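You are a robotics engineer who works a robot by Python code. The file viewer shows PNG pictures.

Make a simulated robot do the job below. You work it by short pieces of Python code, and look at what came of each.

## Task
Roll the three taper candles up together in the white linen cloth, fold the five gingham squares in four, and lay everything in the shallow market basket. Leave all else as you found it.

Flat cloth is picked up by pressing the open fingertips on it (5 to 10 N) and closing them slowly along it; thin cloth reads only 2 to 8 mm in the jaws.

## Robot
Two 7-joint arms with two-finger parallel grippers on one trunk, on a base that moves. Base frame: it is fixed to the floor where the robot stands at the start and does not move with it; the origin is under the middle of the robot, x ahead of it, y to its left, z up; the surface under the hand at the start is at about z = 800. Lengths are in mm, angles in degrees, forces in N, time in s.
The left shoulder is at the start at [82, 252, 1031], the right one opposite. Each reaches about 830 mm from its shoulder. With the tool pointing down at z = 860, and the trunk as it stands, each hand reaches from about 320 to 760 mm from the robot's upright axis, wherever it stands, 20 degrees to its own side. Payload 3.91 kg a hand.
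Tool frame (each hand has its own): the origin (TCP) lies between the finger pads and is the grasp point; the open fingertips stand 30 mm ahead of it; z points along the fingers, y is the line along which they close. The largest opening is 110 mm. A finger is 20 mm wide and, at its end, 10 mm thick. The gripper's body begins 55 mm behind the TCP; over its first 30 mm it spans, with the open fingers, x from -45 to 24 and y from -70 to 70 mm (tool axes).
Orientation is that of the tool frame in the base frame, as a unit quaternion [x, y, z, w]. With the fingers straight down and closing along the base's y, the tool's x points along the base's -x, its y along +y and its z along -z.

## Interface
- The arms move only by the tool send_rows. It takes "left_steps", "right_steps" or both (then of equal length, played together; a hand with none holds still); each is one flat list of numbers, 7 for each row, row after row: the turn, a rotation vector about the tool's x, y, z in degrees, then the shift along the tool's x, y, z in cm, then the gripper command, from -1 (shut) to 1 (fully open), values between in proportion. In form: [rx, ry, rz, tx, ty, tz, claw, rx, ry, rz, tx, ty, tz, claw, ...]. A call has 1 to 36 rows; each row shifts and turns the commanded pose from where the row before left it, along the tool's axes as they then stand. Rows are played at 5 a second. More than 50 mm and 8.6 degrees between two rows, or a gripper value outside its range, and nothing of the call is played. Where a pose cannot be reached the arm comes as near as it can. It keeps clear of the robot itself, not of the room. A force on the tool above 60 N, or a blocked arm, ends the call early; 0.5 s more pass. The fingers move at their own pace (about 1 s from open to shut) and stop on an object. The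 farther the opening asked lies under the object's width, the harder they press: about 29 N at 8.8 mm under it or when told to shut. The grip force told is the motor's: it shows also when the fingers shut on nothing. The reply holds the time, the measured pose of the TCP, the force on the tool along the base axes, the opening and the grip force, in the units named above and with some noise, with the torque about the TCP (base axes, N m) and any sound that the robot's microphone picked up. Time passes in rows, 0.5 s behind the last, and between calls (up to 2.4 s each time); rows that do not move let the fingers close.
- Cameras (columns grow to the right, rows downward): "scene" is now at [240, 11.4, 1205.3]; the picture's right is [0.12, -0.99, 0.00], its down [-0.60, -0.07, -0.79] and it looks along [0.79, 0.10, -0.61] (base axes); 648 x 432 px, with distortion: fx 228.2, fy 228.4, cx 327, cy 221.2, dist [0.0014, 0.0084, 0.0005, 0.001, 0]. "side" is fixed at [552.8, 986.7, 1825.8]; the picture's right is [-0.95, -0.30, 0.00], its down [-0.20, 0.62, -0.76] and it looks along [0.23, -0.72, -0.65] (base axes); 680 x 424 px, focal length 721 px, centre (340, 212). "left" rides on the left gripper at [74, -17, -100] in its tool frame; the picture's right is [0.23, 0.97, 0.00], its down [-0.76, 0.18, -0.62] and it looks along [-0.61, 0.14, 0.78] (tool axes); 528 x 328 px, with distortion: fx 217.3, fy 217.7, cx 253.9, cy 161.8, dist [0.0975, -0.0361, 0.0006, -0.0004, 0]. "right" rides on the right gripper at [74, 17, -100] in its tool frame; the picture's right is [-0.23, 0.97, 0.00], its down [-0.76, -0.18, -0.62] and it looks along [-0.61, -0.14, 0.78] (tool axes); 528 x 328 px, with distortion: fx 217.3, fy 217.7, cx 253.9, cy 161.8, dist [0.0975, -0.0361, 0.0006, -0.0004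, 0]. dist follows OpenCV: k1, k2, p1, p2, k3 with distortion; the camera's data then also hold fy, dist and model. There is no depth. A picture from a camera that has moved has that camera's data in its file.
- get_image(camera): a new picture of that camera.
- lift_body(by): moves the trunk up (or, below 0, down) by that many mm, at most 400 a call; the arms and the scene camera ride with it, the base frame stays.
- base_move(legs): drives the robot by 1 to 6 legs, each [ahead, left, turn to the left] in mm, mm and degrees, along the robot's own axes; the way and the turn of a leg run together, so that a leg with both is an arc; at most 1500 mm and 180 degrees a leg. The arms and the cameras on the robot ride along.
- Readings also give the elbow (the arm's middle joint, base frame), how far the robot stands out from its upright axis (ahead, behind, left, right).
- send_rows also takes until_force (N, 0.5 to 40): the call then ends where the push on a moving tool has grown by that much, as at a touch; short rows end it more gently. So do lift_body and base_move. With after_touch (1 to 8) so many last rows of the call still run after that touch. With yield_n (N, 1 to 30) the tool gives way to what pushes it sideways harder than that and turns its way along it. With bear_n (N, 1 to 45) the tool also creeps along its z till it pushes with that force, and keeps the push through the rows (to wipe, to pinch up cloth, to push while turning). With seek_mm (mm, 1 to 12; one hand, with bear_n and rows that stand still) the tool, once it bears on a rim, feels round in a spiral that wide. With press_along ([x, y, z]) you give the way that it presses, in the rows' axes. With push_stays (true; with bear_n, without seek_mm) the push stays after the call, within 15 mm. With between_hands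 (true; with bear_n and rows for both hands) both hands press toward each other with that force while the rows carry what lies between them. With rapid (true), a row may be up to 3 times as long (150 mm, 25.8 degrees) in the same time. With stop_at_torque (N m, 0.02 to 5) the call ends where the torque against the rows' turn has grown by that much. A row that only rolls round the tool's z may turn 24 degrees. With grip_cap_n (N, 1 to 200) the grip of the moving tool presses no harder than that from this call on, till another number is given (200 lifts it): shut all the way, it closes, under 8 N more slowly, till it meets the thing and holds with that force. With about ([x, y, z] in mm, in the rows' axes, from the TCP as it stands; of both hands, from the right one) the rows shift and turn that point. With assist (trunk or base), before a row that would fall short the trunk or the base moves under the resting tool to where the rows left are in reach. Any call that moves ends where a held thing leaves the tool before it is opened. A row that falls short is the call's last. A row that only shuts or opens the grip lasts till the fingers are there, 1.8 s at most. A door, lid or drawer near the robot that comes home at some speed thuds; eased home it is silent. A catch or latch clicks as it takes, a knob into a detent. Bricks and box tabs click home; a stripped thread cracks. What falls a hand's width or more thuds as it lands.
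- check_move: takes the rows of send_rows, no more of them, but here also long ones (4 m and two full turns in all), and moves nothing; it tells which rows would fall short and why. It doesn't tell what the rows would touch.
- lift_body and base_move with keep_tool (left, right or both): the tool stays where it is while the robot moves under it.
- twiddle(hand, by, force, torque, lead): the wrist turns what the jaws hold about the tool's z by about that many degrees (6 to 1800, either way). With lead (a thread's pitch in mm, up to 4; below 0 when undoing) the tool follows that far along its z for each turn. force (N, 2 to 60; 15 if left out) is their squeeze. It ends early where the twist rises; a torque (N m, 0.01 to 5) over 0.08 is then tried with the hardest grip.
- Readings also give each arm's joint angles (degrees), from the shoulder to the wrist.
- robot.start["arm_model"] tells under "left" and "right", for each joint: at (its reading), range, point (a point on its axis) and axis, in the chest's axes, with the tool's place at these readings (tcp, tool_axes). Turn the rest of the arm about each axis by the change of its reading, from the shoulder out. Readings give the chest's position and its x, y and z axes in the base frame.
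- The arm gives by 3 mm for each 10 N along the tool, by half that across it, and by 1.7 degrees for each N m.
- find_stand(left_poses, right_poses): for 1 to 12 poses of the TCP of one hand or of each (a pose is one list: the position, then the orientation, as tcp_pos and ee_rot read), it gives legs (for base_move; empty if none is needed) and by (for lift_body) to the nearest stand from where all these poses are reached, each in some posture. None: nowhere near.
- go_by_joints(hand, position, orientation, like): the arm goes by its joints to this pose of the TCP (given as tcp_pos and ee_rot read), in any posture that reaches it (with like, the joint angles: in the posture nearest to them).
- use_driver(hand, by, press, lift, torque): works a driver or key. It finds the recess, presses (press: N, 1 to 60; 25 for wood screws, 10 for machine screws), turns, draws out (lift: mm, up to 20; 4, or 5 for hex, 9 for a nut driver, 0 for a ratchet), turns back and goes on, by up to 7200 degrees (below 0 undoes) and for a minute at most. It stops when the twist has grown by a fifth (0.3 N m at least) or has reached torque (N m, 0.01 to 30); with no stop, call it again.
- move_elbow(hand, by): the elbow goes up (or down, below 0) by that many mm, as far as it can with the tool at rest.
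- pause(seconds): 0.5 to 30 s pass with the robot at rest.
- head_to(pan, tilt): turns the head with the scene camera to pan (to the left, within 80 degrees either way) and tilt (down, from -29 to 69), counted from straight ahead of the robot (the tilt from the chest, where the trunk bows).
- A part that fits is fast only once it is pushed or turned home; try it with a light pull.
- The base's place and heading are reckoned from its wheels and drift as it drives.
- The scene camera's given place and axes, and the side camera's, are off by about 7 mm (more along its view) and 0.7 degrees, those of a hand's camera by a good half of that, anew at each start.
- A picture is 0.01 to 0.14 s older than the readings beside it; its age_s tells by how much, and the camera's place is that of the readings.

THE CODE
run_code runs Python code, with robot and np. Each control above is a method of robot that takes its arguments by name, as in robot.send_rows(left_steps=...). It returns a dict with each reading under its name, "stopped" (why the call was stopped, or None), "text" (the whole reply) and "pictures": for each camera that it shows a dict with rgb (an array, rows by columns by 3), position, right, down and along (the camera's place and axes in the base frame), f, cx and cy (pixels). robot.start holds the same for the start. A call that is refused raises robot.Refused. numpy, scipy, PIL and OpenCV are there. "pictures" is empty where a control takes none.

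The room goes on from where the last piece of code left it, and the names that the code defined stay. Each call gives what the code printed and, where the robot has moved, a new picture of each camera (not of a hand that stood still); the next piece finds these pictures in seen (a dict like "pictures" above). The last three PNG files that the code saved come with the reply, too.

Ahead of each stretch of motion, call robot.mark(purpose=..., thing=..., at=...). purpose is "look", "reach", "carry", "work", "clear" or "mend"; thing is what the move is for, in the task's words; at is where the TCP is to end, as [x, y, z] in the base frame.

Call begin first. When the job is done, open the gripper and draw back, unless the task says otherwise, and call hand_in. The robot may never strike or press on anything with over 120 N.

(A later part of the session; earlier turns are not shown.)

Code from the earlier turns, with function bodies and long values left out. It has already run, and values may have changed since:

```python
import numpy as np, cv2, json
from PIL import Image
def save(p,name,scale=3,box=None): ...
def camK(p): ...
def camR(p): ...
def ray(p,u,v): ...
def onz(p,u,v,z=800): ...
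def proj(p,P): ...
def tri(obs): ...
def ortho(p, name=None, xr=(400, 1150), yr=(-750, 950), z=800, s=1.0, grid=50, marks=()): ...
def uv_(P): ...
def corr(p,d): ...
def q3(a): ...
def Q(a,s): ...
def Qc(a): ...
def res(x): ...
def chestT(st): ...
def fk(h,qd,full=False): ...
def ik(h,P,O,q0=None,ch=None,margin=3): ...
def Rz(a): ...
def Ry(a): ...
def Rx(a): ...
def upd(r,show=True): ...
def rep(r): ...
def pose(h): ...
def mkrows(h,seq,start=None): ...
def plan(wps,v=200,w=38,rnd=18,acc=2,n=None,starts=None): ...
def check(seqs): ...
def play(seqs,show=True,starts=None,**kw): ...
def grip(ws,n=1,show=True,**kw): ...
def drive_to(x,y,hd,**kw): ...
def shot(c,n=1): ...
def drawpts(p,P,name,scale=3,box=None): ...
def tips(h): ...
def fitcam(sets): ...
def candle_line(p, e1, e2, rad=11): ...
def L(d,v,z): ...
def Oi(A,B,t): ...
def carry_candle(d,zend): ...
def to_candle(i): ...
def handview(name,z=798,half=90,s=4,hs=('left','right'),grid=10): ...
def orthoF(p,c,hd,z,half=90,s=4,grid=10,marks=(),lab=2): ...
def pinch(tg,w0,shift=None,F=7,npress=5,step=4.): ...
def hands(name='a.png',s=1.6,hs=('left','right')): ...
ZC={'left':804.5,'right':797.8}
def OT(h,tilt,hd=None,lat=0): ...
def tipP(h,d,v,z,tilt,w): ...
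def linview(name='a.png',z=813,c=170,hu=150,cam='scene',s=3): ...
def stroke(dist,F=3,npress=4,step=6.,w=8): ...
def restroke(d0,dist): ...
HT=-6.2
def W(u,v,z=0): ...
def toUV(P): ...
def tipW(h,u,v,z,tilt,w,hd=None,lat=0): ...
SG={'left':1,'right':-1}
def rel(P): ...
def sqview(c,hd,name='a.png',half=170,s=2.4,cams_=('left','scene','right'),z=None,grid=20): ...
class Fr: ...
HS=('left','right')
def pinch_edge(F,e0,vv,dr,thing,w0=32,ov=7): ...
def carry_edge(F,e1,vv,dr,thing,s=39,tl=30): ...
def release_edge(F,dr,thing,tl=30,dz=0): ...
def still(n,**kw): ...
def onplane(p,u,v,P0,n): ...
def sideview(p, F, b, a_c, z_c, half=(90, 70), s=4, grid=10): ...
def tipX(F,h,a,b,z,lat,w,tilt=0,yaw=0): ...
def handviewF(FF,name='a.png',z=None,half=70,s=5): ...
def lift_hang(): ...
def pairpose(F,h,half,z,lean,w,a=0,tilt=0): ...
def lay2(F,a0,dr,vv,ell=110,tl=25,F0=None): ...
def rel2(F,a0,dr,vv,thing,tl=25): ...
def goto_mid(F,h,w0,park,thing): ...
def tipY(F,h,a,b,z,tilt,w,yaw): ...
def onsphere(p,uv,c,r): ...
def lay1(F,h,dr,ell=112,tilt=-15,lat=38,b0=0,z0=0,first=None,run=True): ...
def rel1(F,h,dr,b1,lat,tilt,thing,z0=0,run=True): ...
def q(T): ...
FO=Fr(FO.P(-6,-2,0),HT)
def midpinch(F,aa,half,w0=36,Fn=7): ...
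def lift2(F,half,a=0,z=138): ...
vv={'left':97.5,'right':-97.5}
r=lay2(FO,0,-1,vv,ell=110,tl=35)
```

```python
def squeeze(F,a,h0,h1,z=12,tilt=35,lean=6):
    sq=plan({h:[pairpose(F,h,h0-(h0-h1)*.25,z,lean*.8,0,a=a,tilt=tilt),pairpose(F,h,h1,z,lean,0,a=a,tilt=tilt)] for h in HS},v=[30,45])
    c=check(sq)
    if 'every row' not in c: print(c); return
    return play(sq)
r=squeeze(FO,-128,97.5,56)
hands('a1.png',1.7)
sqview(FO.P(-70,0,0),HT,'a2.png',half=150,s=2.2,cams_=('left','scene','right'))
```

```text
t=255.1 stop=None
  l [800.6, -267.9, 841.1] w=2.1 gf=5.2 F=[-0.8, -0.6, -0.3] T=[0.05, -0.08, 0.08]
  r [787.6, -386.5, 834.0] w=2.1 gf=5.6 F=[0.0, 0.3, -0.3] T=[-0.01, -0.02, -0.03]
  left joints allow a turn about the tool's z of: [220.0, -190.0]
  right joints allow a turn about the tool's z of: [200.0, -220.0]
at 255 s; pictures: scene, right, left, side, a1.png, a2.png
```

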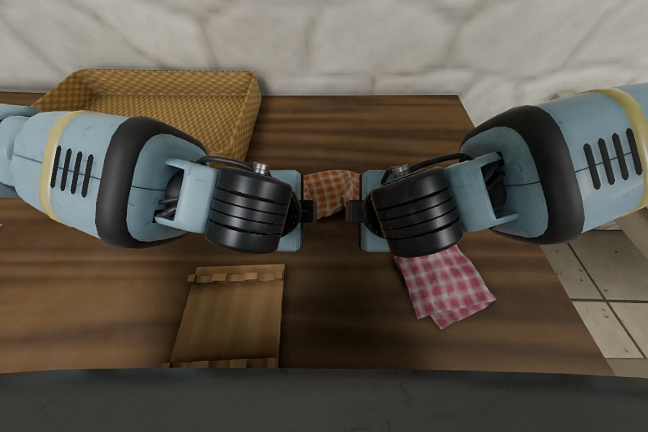

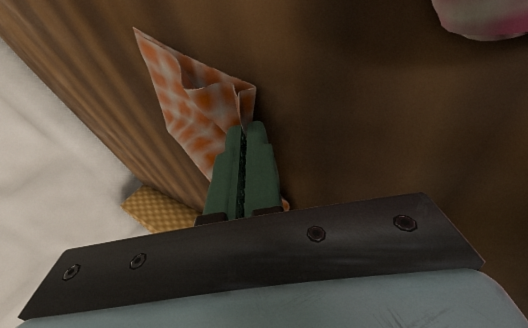

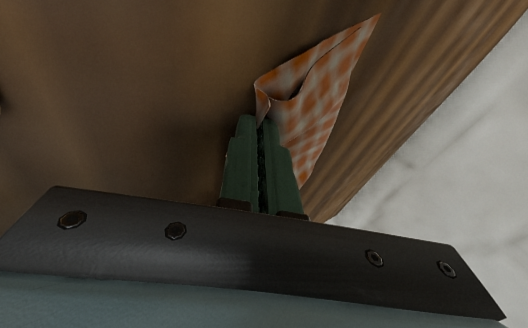

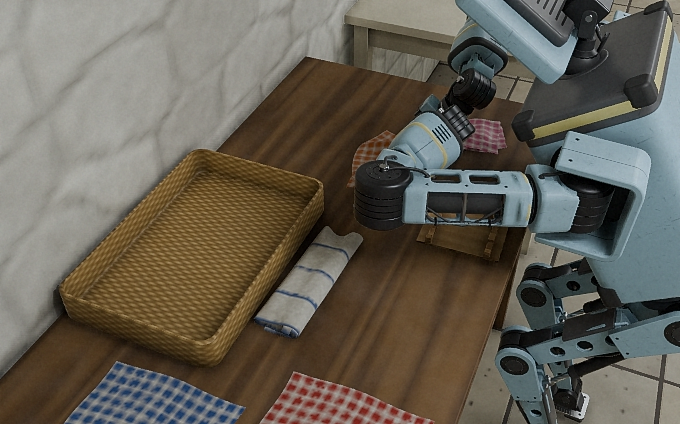

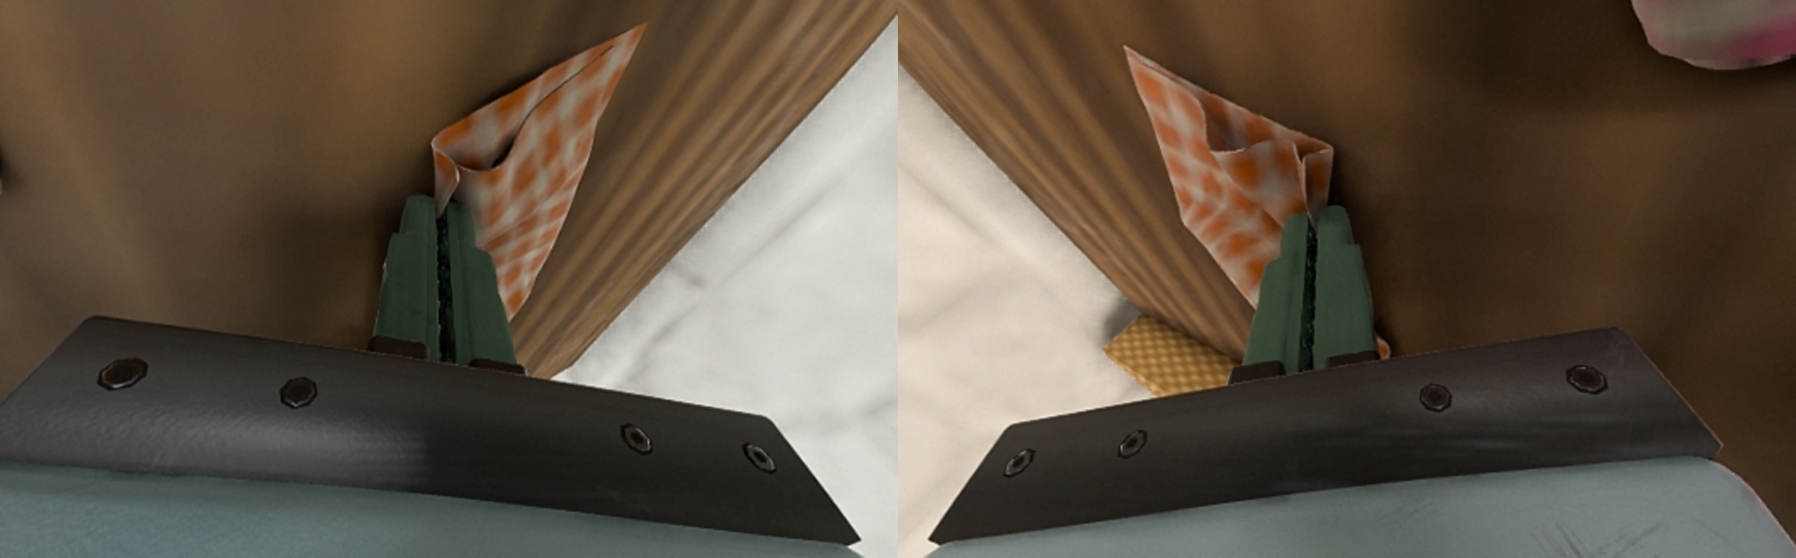

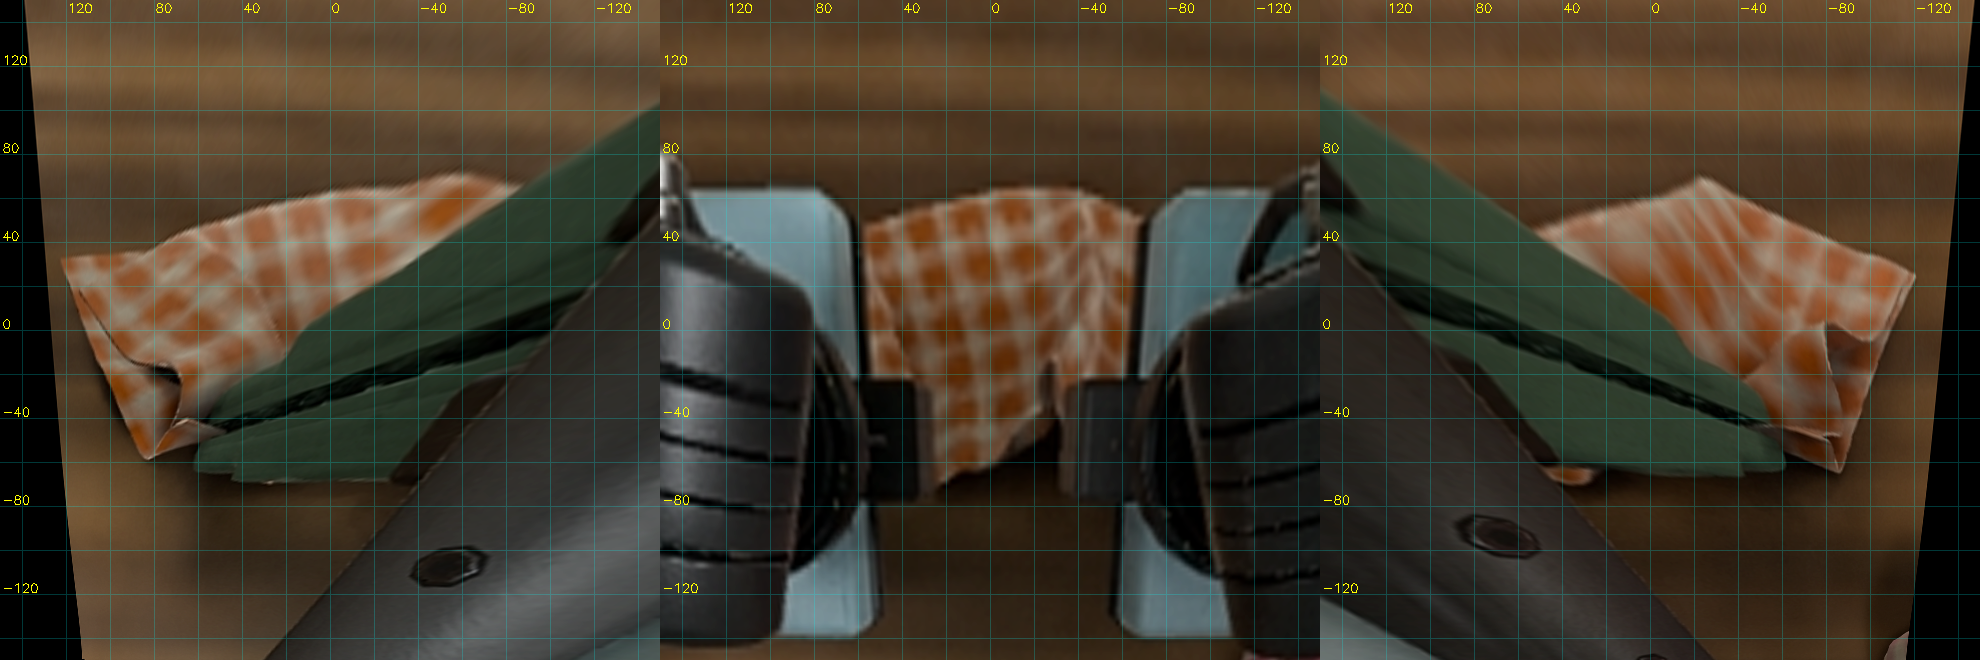

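```python
def pp2(F,h,half,z,lean,roll,w,a=0,tilt=0,b0=0):
    O=OT(h,tilt,F.hd,lat=-lean*SG[h])@Rz(-roll*SG[h]); return (F.P(a,b0+half*SG[h],ZC[h]+z)-O[:,2]*30,O,w)
robot.mark(purpose='mend',thing='orange gingham square',at=list(pp2(FO,'right',92,10,6,20,0,a=-130,tilt=35)[0]))
sq=plan({h:[pp2(FO,h,96,12,5,10,0,a=-130,tilt=35),pp2(FO,h,92,11,6,22,0,a=-130,tilt=35)] for h in HS},v=[50,30],w=25); c=check(sq); print(c)
if 'every row' in c:
    play(sq)
    hands('a1.png',1.7)
    sqview(FO.P(-70,0,0),HT,'a2.png',half=150,s=2.2,cams_=('left','scene','right'))
```

```text
every row is in reach
t=257.3 stop=None
  l [802.7, -233.5, 839.6] w=2.1 gf=5.3 F=[-0.7, 0.3, -0.2] T=[-0.05, -0.07, -0.01]
  r [782.0, -422.0, 833.1] w=2.1 gf=5.3 F=[-0.2, 0.4, 0.3] T=[-0.02, 0.0, -0.04]
  left joints allow a turn about the tool's z of: [240.0, -180.0]
  right joints allow a turn about the tool's z of: [180.0, -240.0]
at 257 s; pictures: scene, right, left, side, a1.png, a2.png
```

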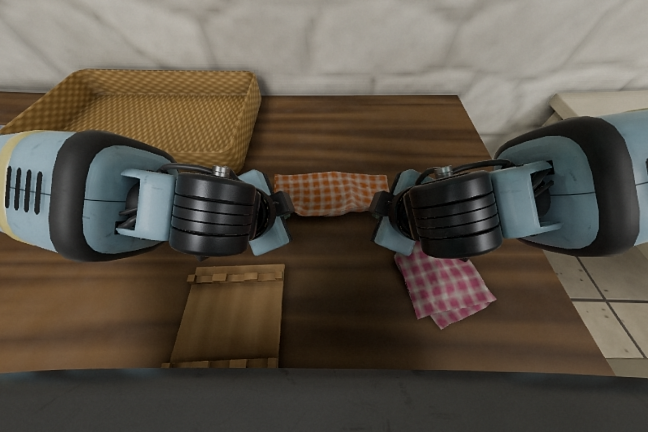

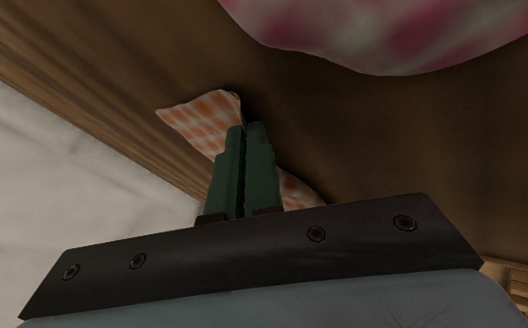

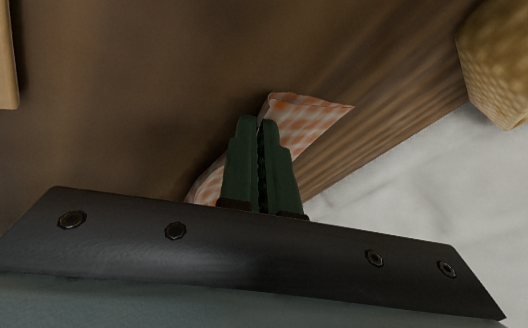

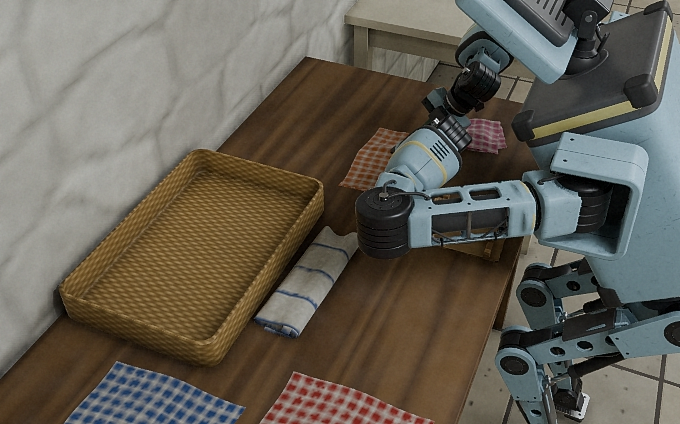

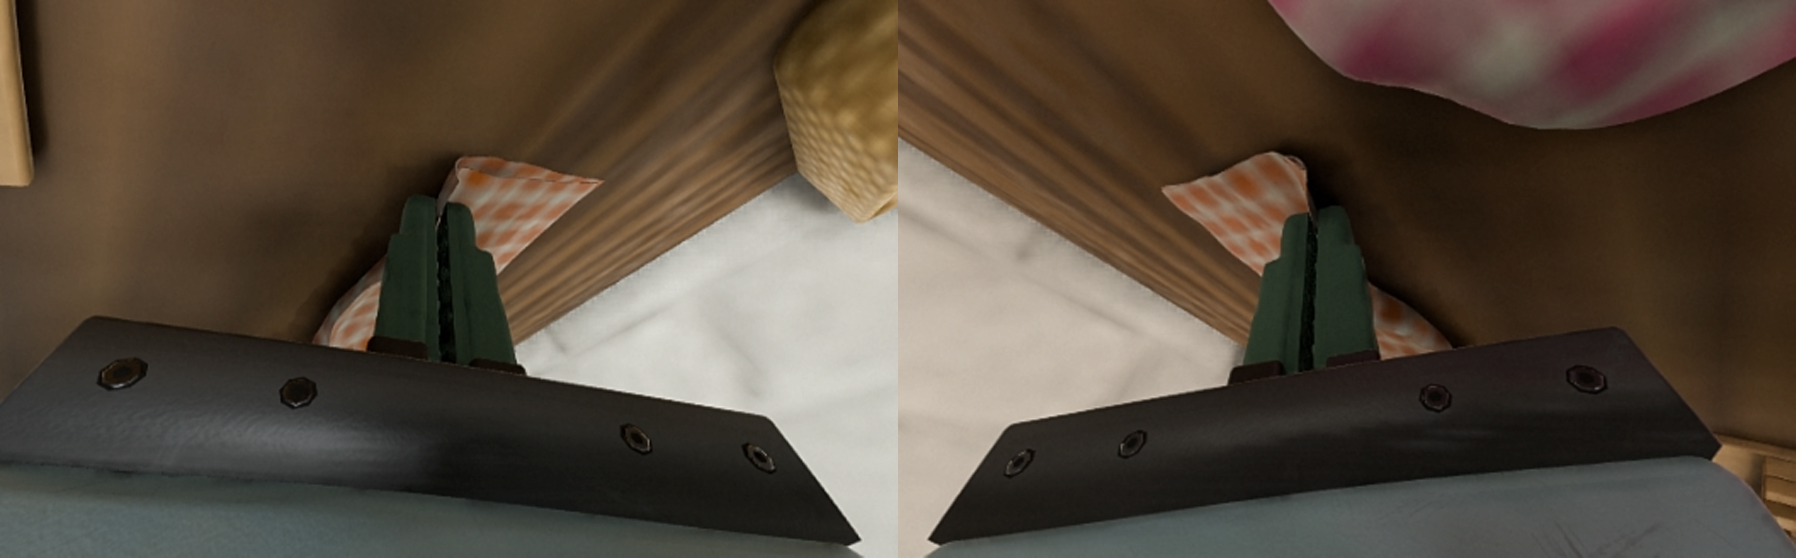

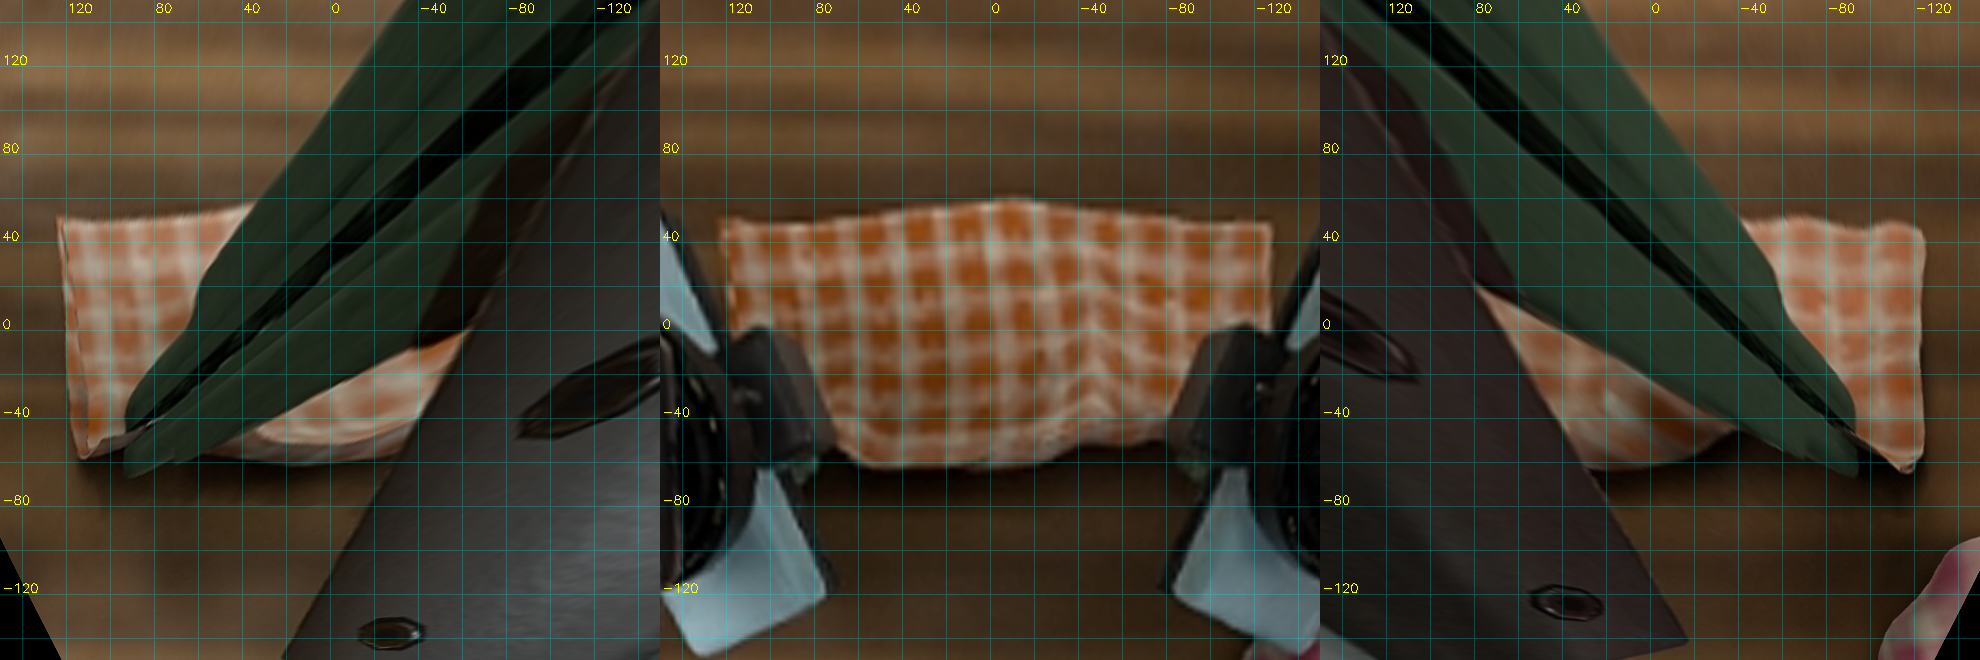

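```python
sq=plan({h:[pp2(FO,h,97.8,12,0,0,0,a=-134,tilt=32)] for h in HS},v=40,w=30); c=check(sq); print(c)
if 'every row' in c:
    play(sq,show=False)
    rel2(FO,-6,-1,{'left':97.8,'right':-97.8},'orange gingham square',tl=30)
    hands('a1.png',1.7)
    sqview(FO.P(-70,0,0),HT,'a2.png',half=150,s=2.2,cams_=('left','scene','right'))
```

```text
every row is in reach
t=260.8 stop=None
  l [804.6, -231.0, 891.7] w=32.0 gf=0.0 F=[-0.7, -0.1, -0.4] T=[0.01, -0.09, 0.0]
  r [784.3, -425.2, 885.3] w=32.2 gf=0.0 F=[-0.3, 0.1, 0.3] T=[-0.01, -0.04, -0.01]
  left joints allow a turn about the tool's z of: [170.0, -170.0]
  right joints allow a turn about the tool's z of: [170.0, -170.0]
at 261 s; pictures: scene, right, left, side, a1.png, a2.png
```

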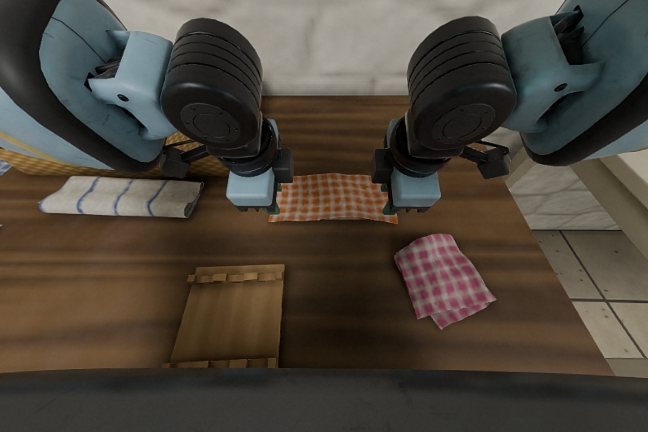

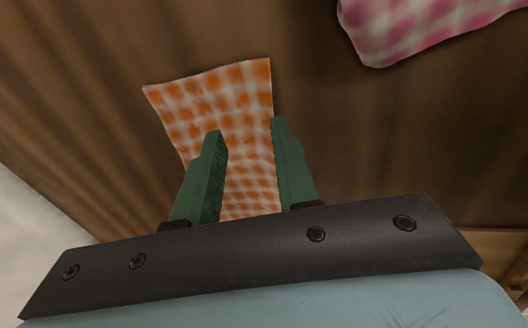

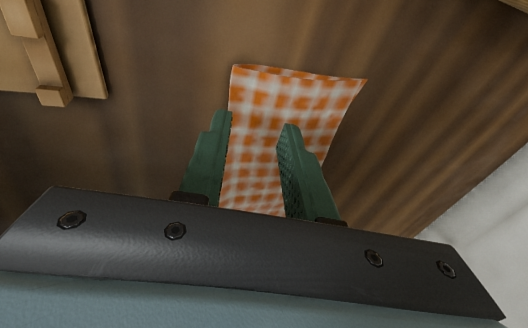

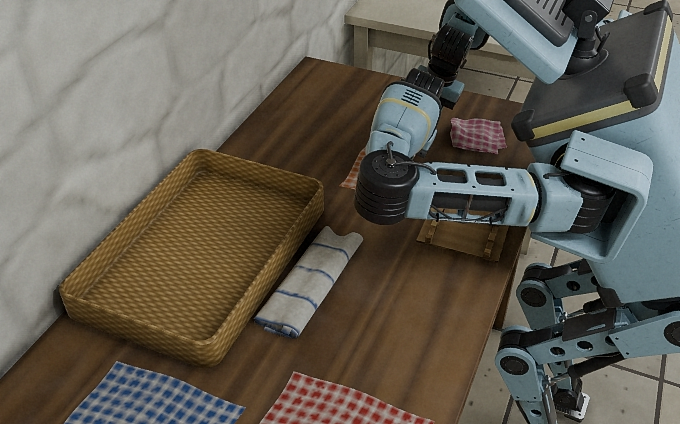

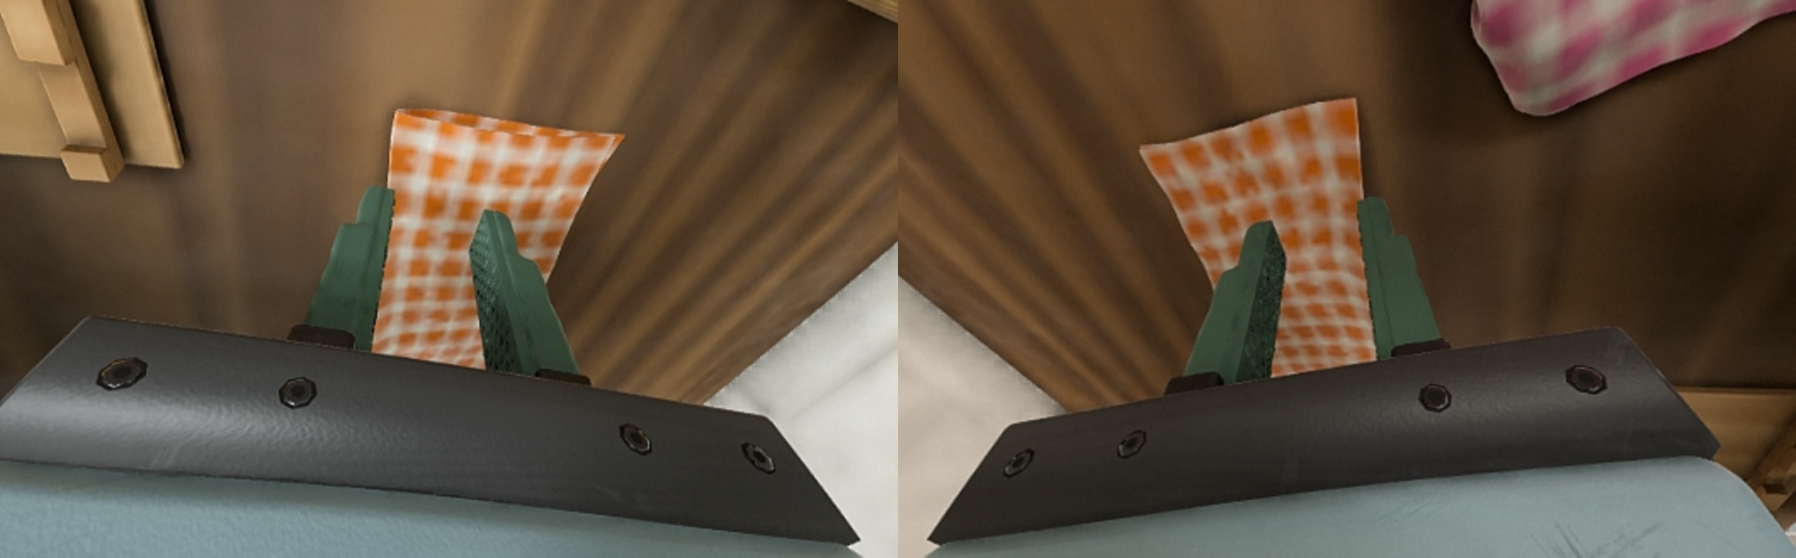

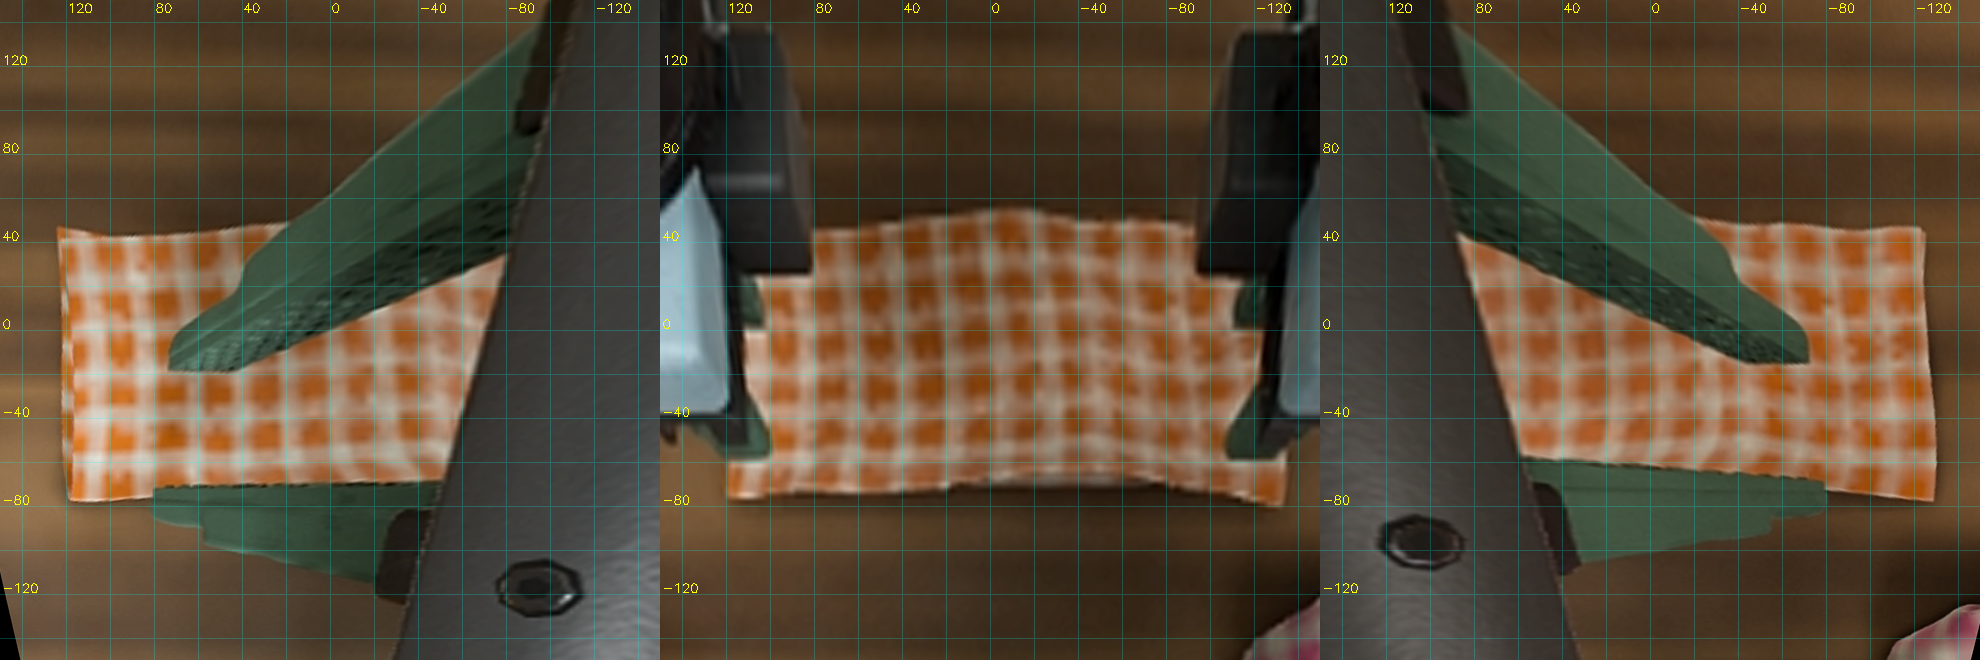

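```python
F2=Fr(FO.P(-70-62,-4.5,0),HT)
r=goto_mid(F2,'right',56,F2.tip('left',40,160,130,0,60),'orange gingham square')
p=shot('right',3); save(p,'a1.png',2.5)
Image.fromarray(np.hstack([orthoF(p,F2.c,F2.hd,800,140,3,10,marks=tips('right')),orthoF(shot('scene',3),F2.c,F2.hd,805,140,3,10,marks=tips('right'))])).save('a2.png')
```

```text
at 264 s; pictures: scene, right, left, side, a1.png, a2.png
```

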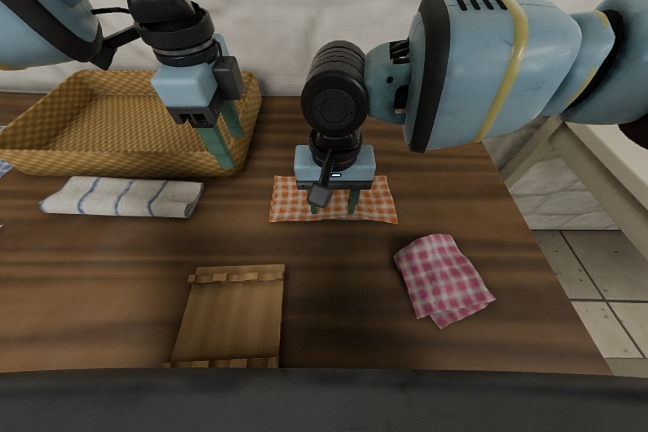

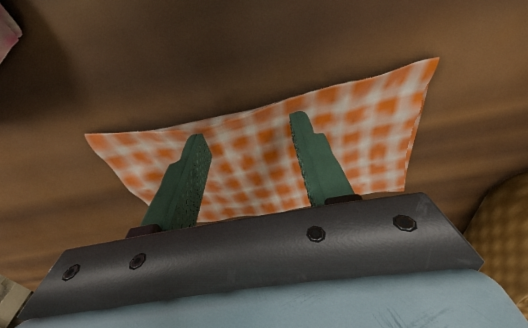

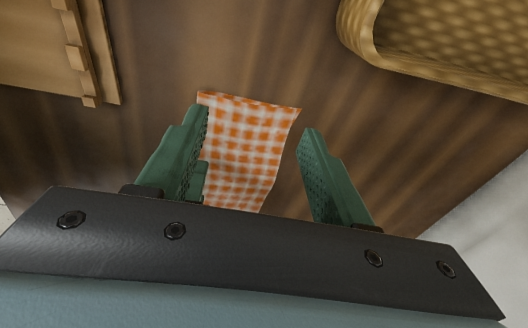

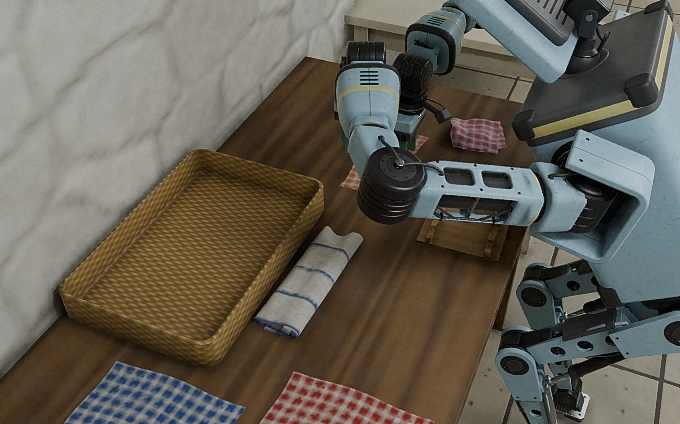

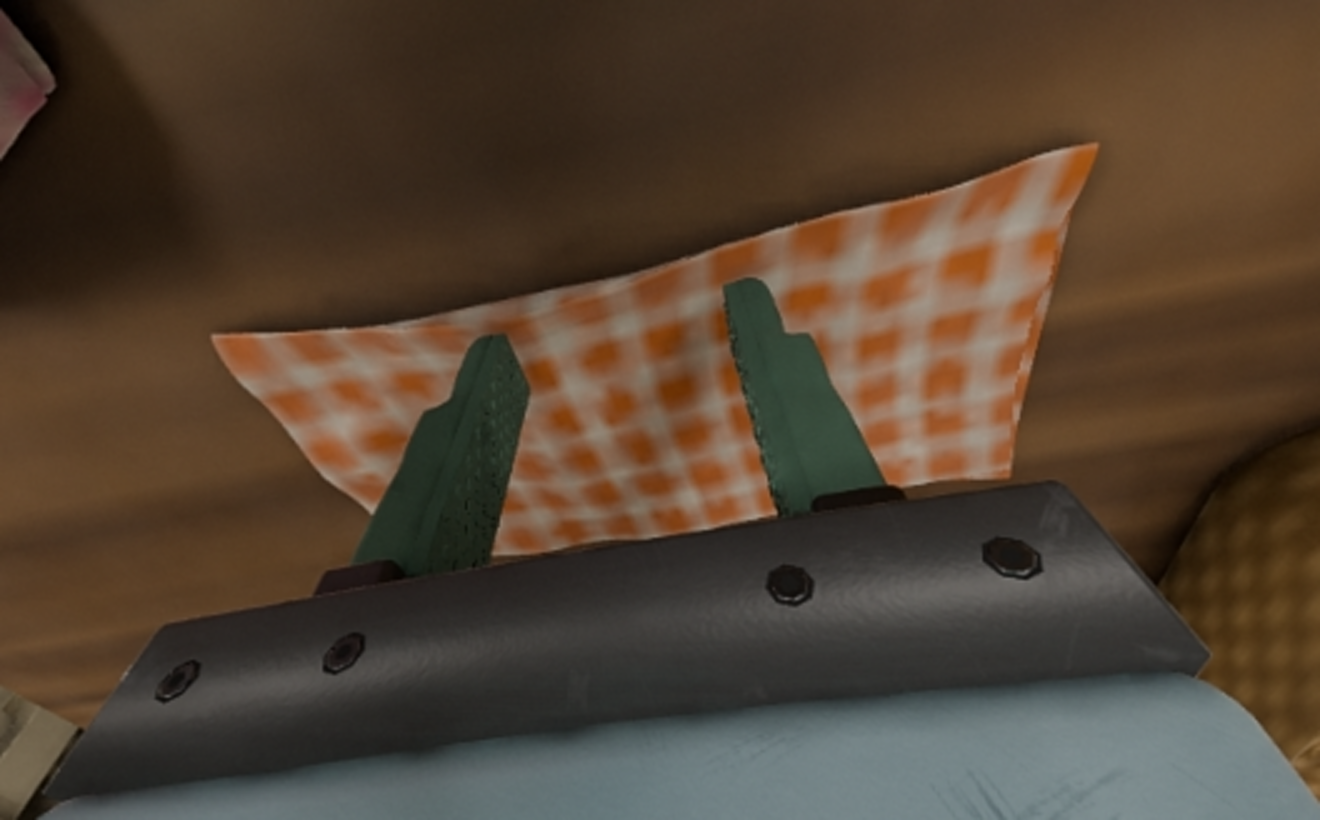

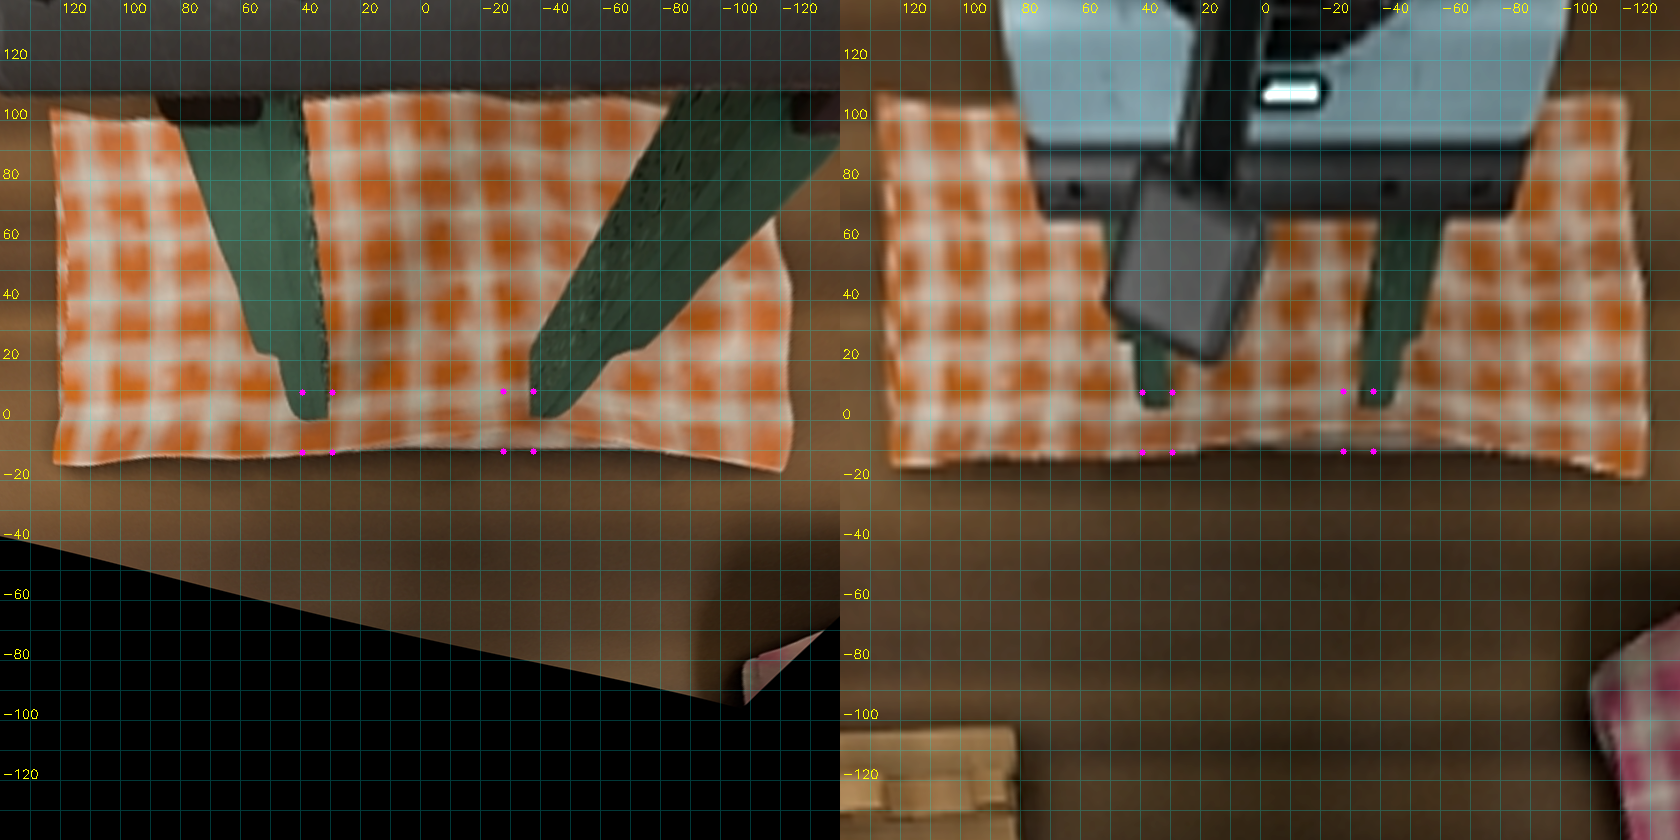

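```python
F2=Fr(F2.P(-2,0,0),HT)
def spinepinch(F,h,w0=56,Fn=6):
    play({h:[tipX(F,h,0,0,z,0,w0) for z in (17,10,6,4)]},show=False)
    return pinch({h:tipX(F,h,0,0,4,0,w0)[:2]},w0,F=Fn,npress=5)
r=spinepinch(F2,'right')
p=shot('right',3); save(p,'a1.png',2.5)
Image.fromarray(np.hstack([orthoF(p,F2.c,F2.hd,800,140,3,10,marks=tips('right')),orthoF(shot('scene',3),F2.c,F2.hd,805,140,3,10,marks=tips('right'))])).save('a2.png')
save(shot('left',3),'a3.png',2.5)
```

```text
t=282.0 stop=None
  l [863.0, -177.9, 964.1] w=60.6 gf=0.0 F=[-0.7, -0.4, 0.0] T=[0.07, -0.1, 0.0]
  r [805.2, -333.4, 829.5] w=7.0 gf=11.0 F=[0.0, -0.2, 4.7] T=[-0.04, 0.08, 0.01]
  left_mean force: [-0.61, -0.31, -0.06]
  right_mean force: [-0.17, -0.33, 5.95]
  right joints allow a turn about the tool's z of: [90.0, -250.0]
at 282 s; pictures: scene, right, side, a1.png, a2.png, a3.png
```

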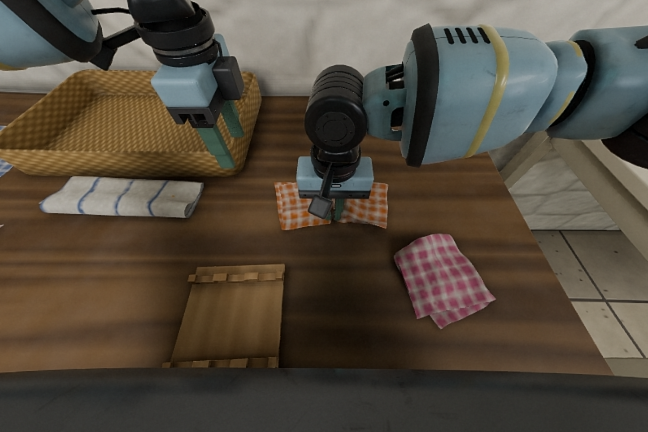

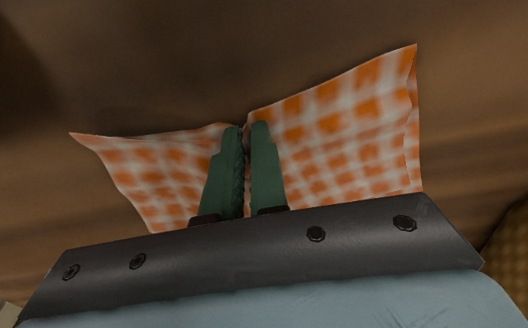

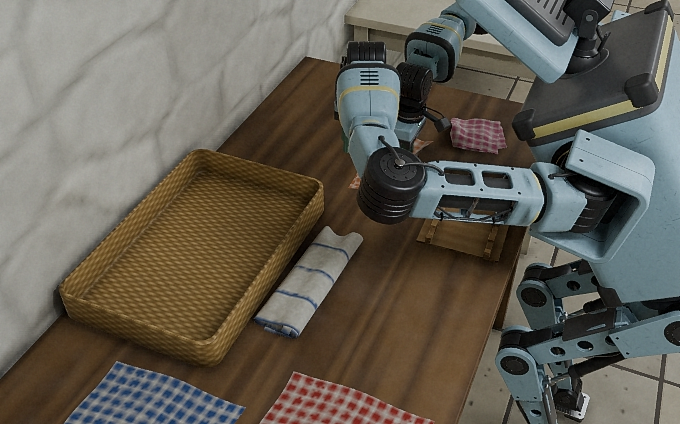

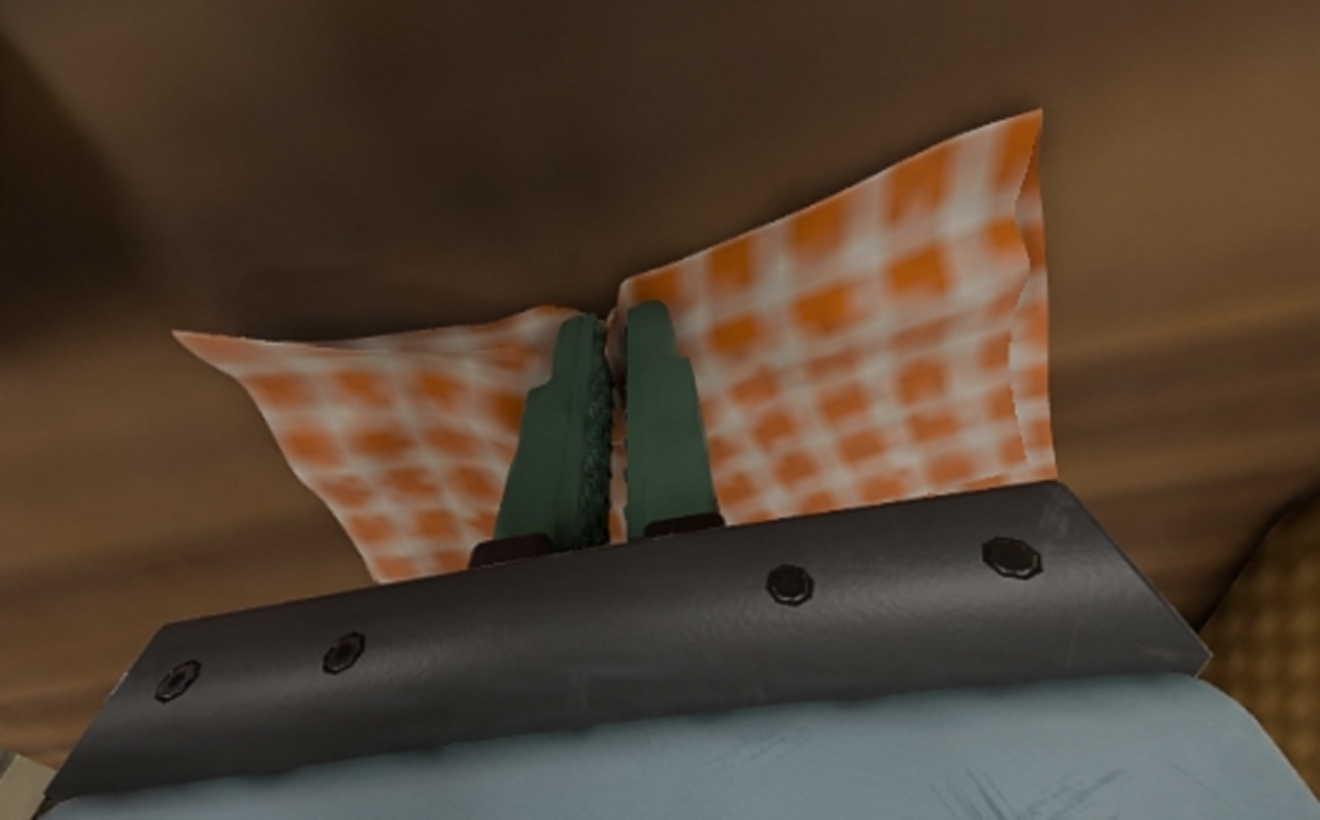

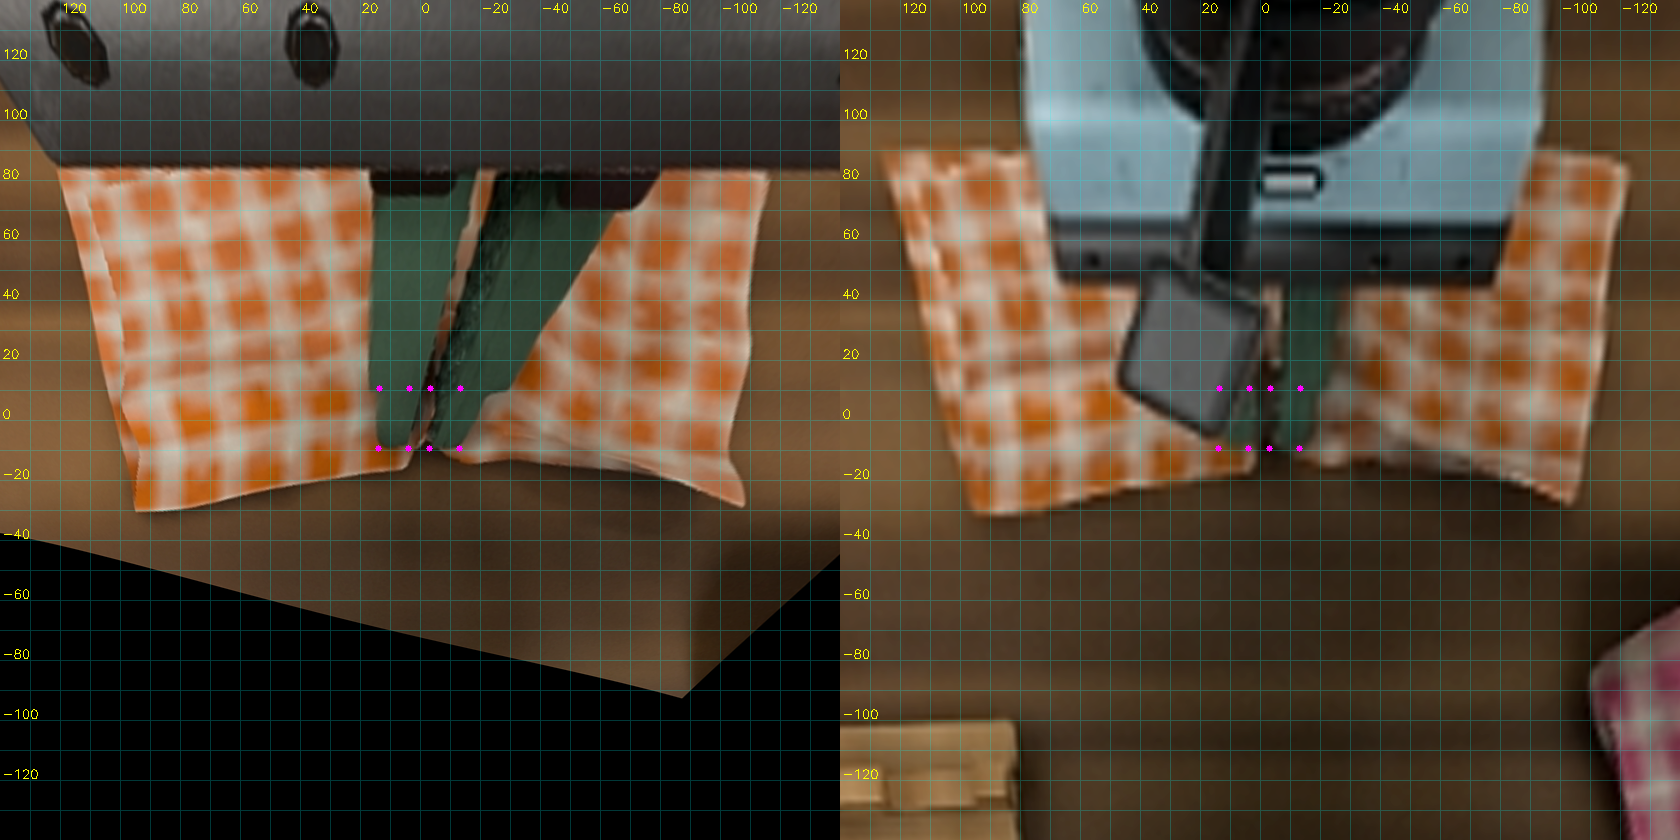

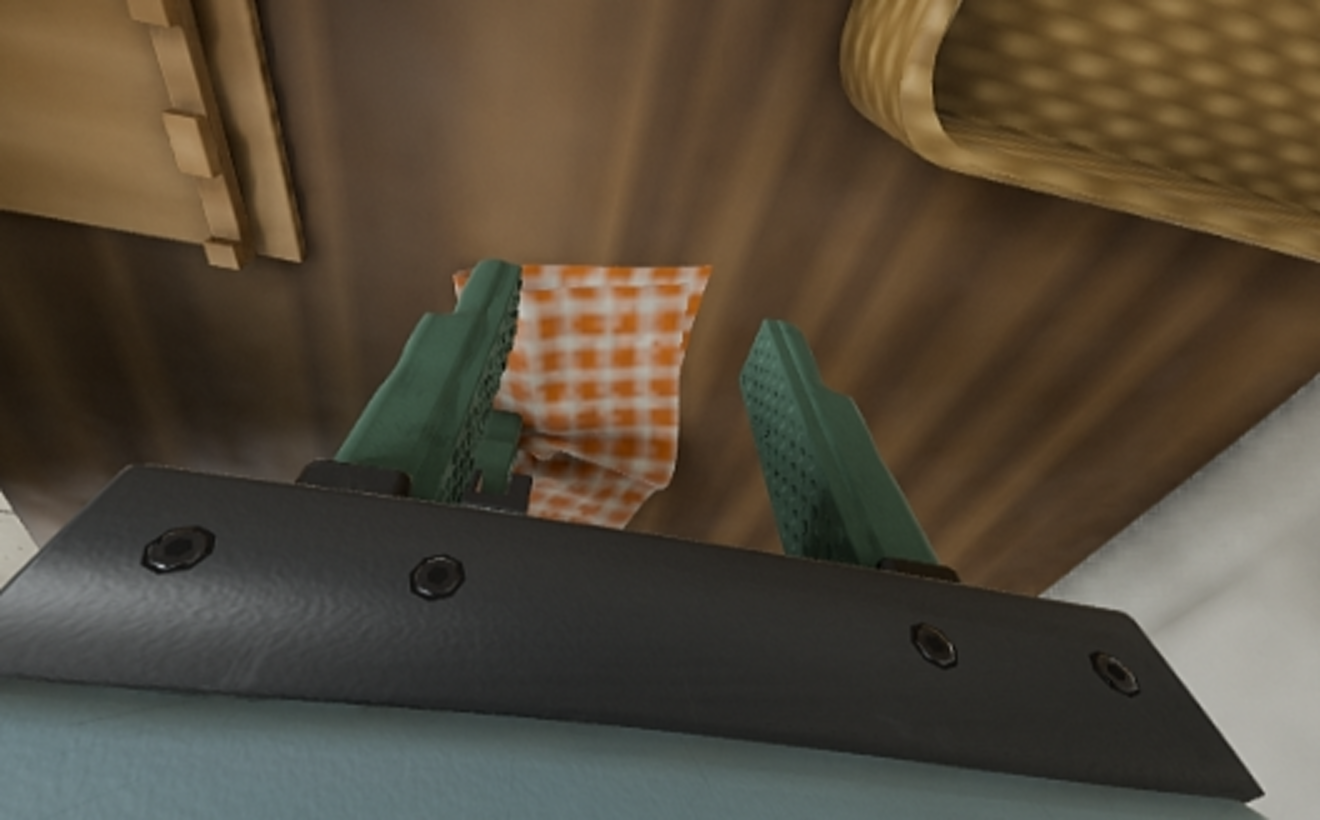

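```python
robot.mark(purpose='work',thing='orange gingham square',at=list(tipX(F2,'right',20,0,150,0,0,tilt=20)[0]))
sq=plan({'right':[tipX(F2,'right',0,0,15,0,0,tilt=2),tipX(F2,'right',8,0,65,0,0,tilt=14)]},v=[40,70],w=25)
r=play(sq)
save(shot('right',3),'a1.png',2.5)
save(shot('scene',3),'a2.png',6,(240,130,420,260))
save(shot('left',3),'a3.png',2.5)
```

```text
t=283.8 stop=None
  l [863.1, -177.8, 963.9] w=60.6 gf=0.0 F=[-0.7, -0.4, -0.1] T=[0.06, -0.09, 0.0]
  r [805.2, -333.5, 889.6] w=1.9 gf=28.6 F=[0.2, 0.4, -0.1] T=[-0.05, 0.02, -0.02]
  right joints allow a turn about the tool's z of: [80.0, -260.0]
at 284 s; pictures: scene, right, side, a1.png, a2.png, a3.png
```

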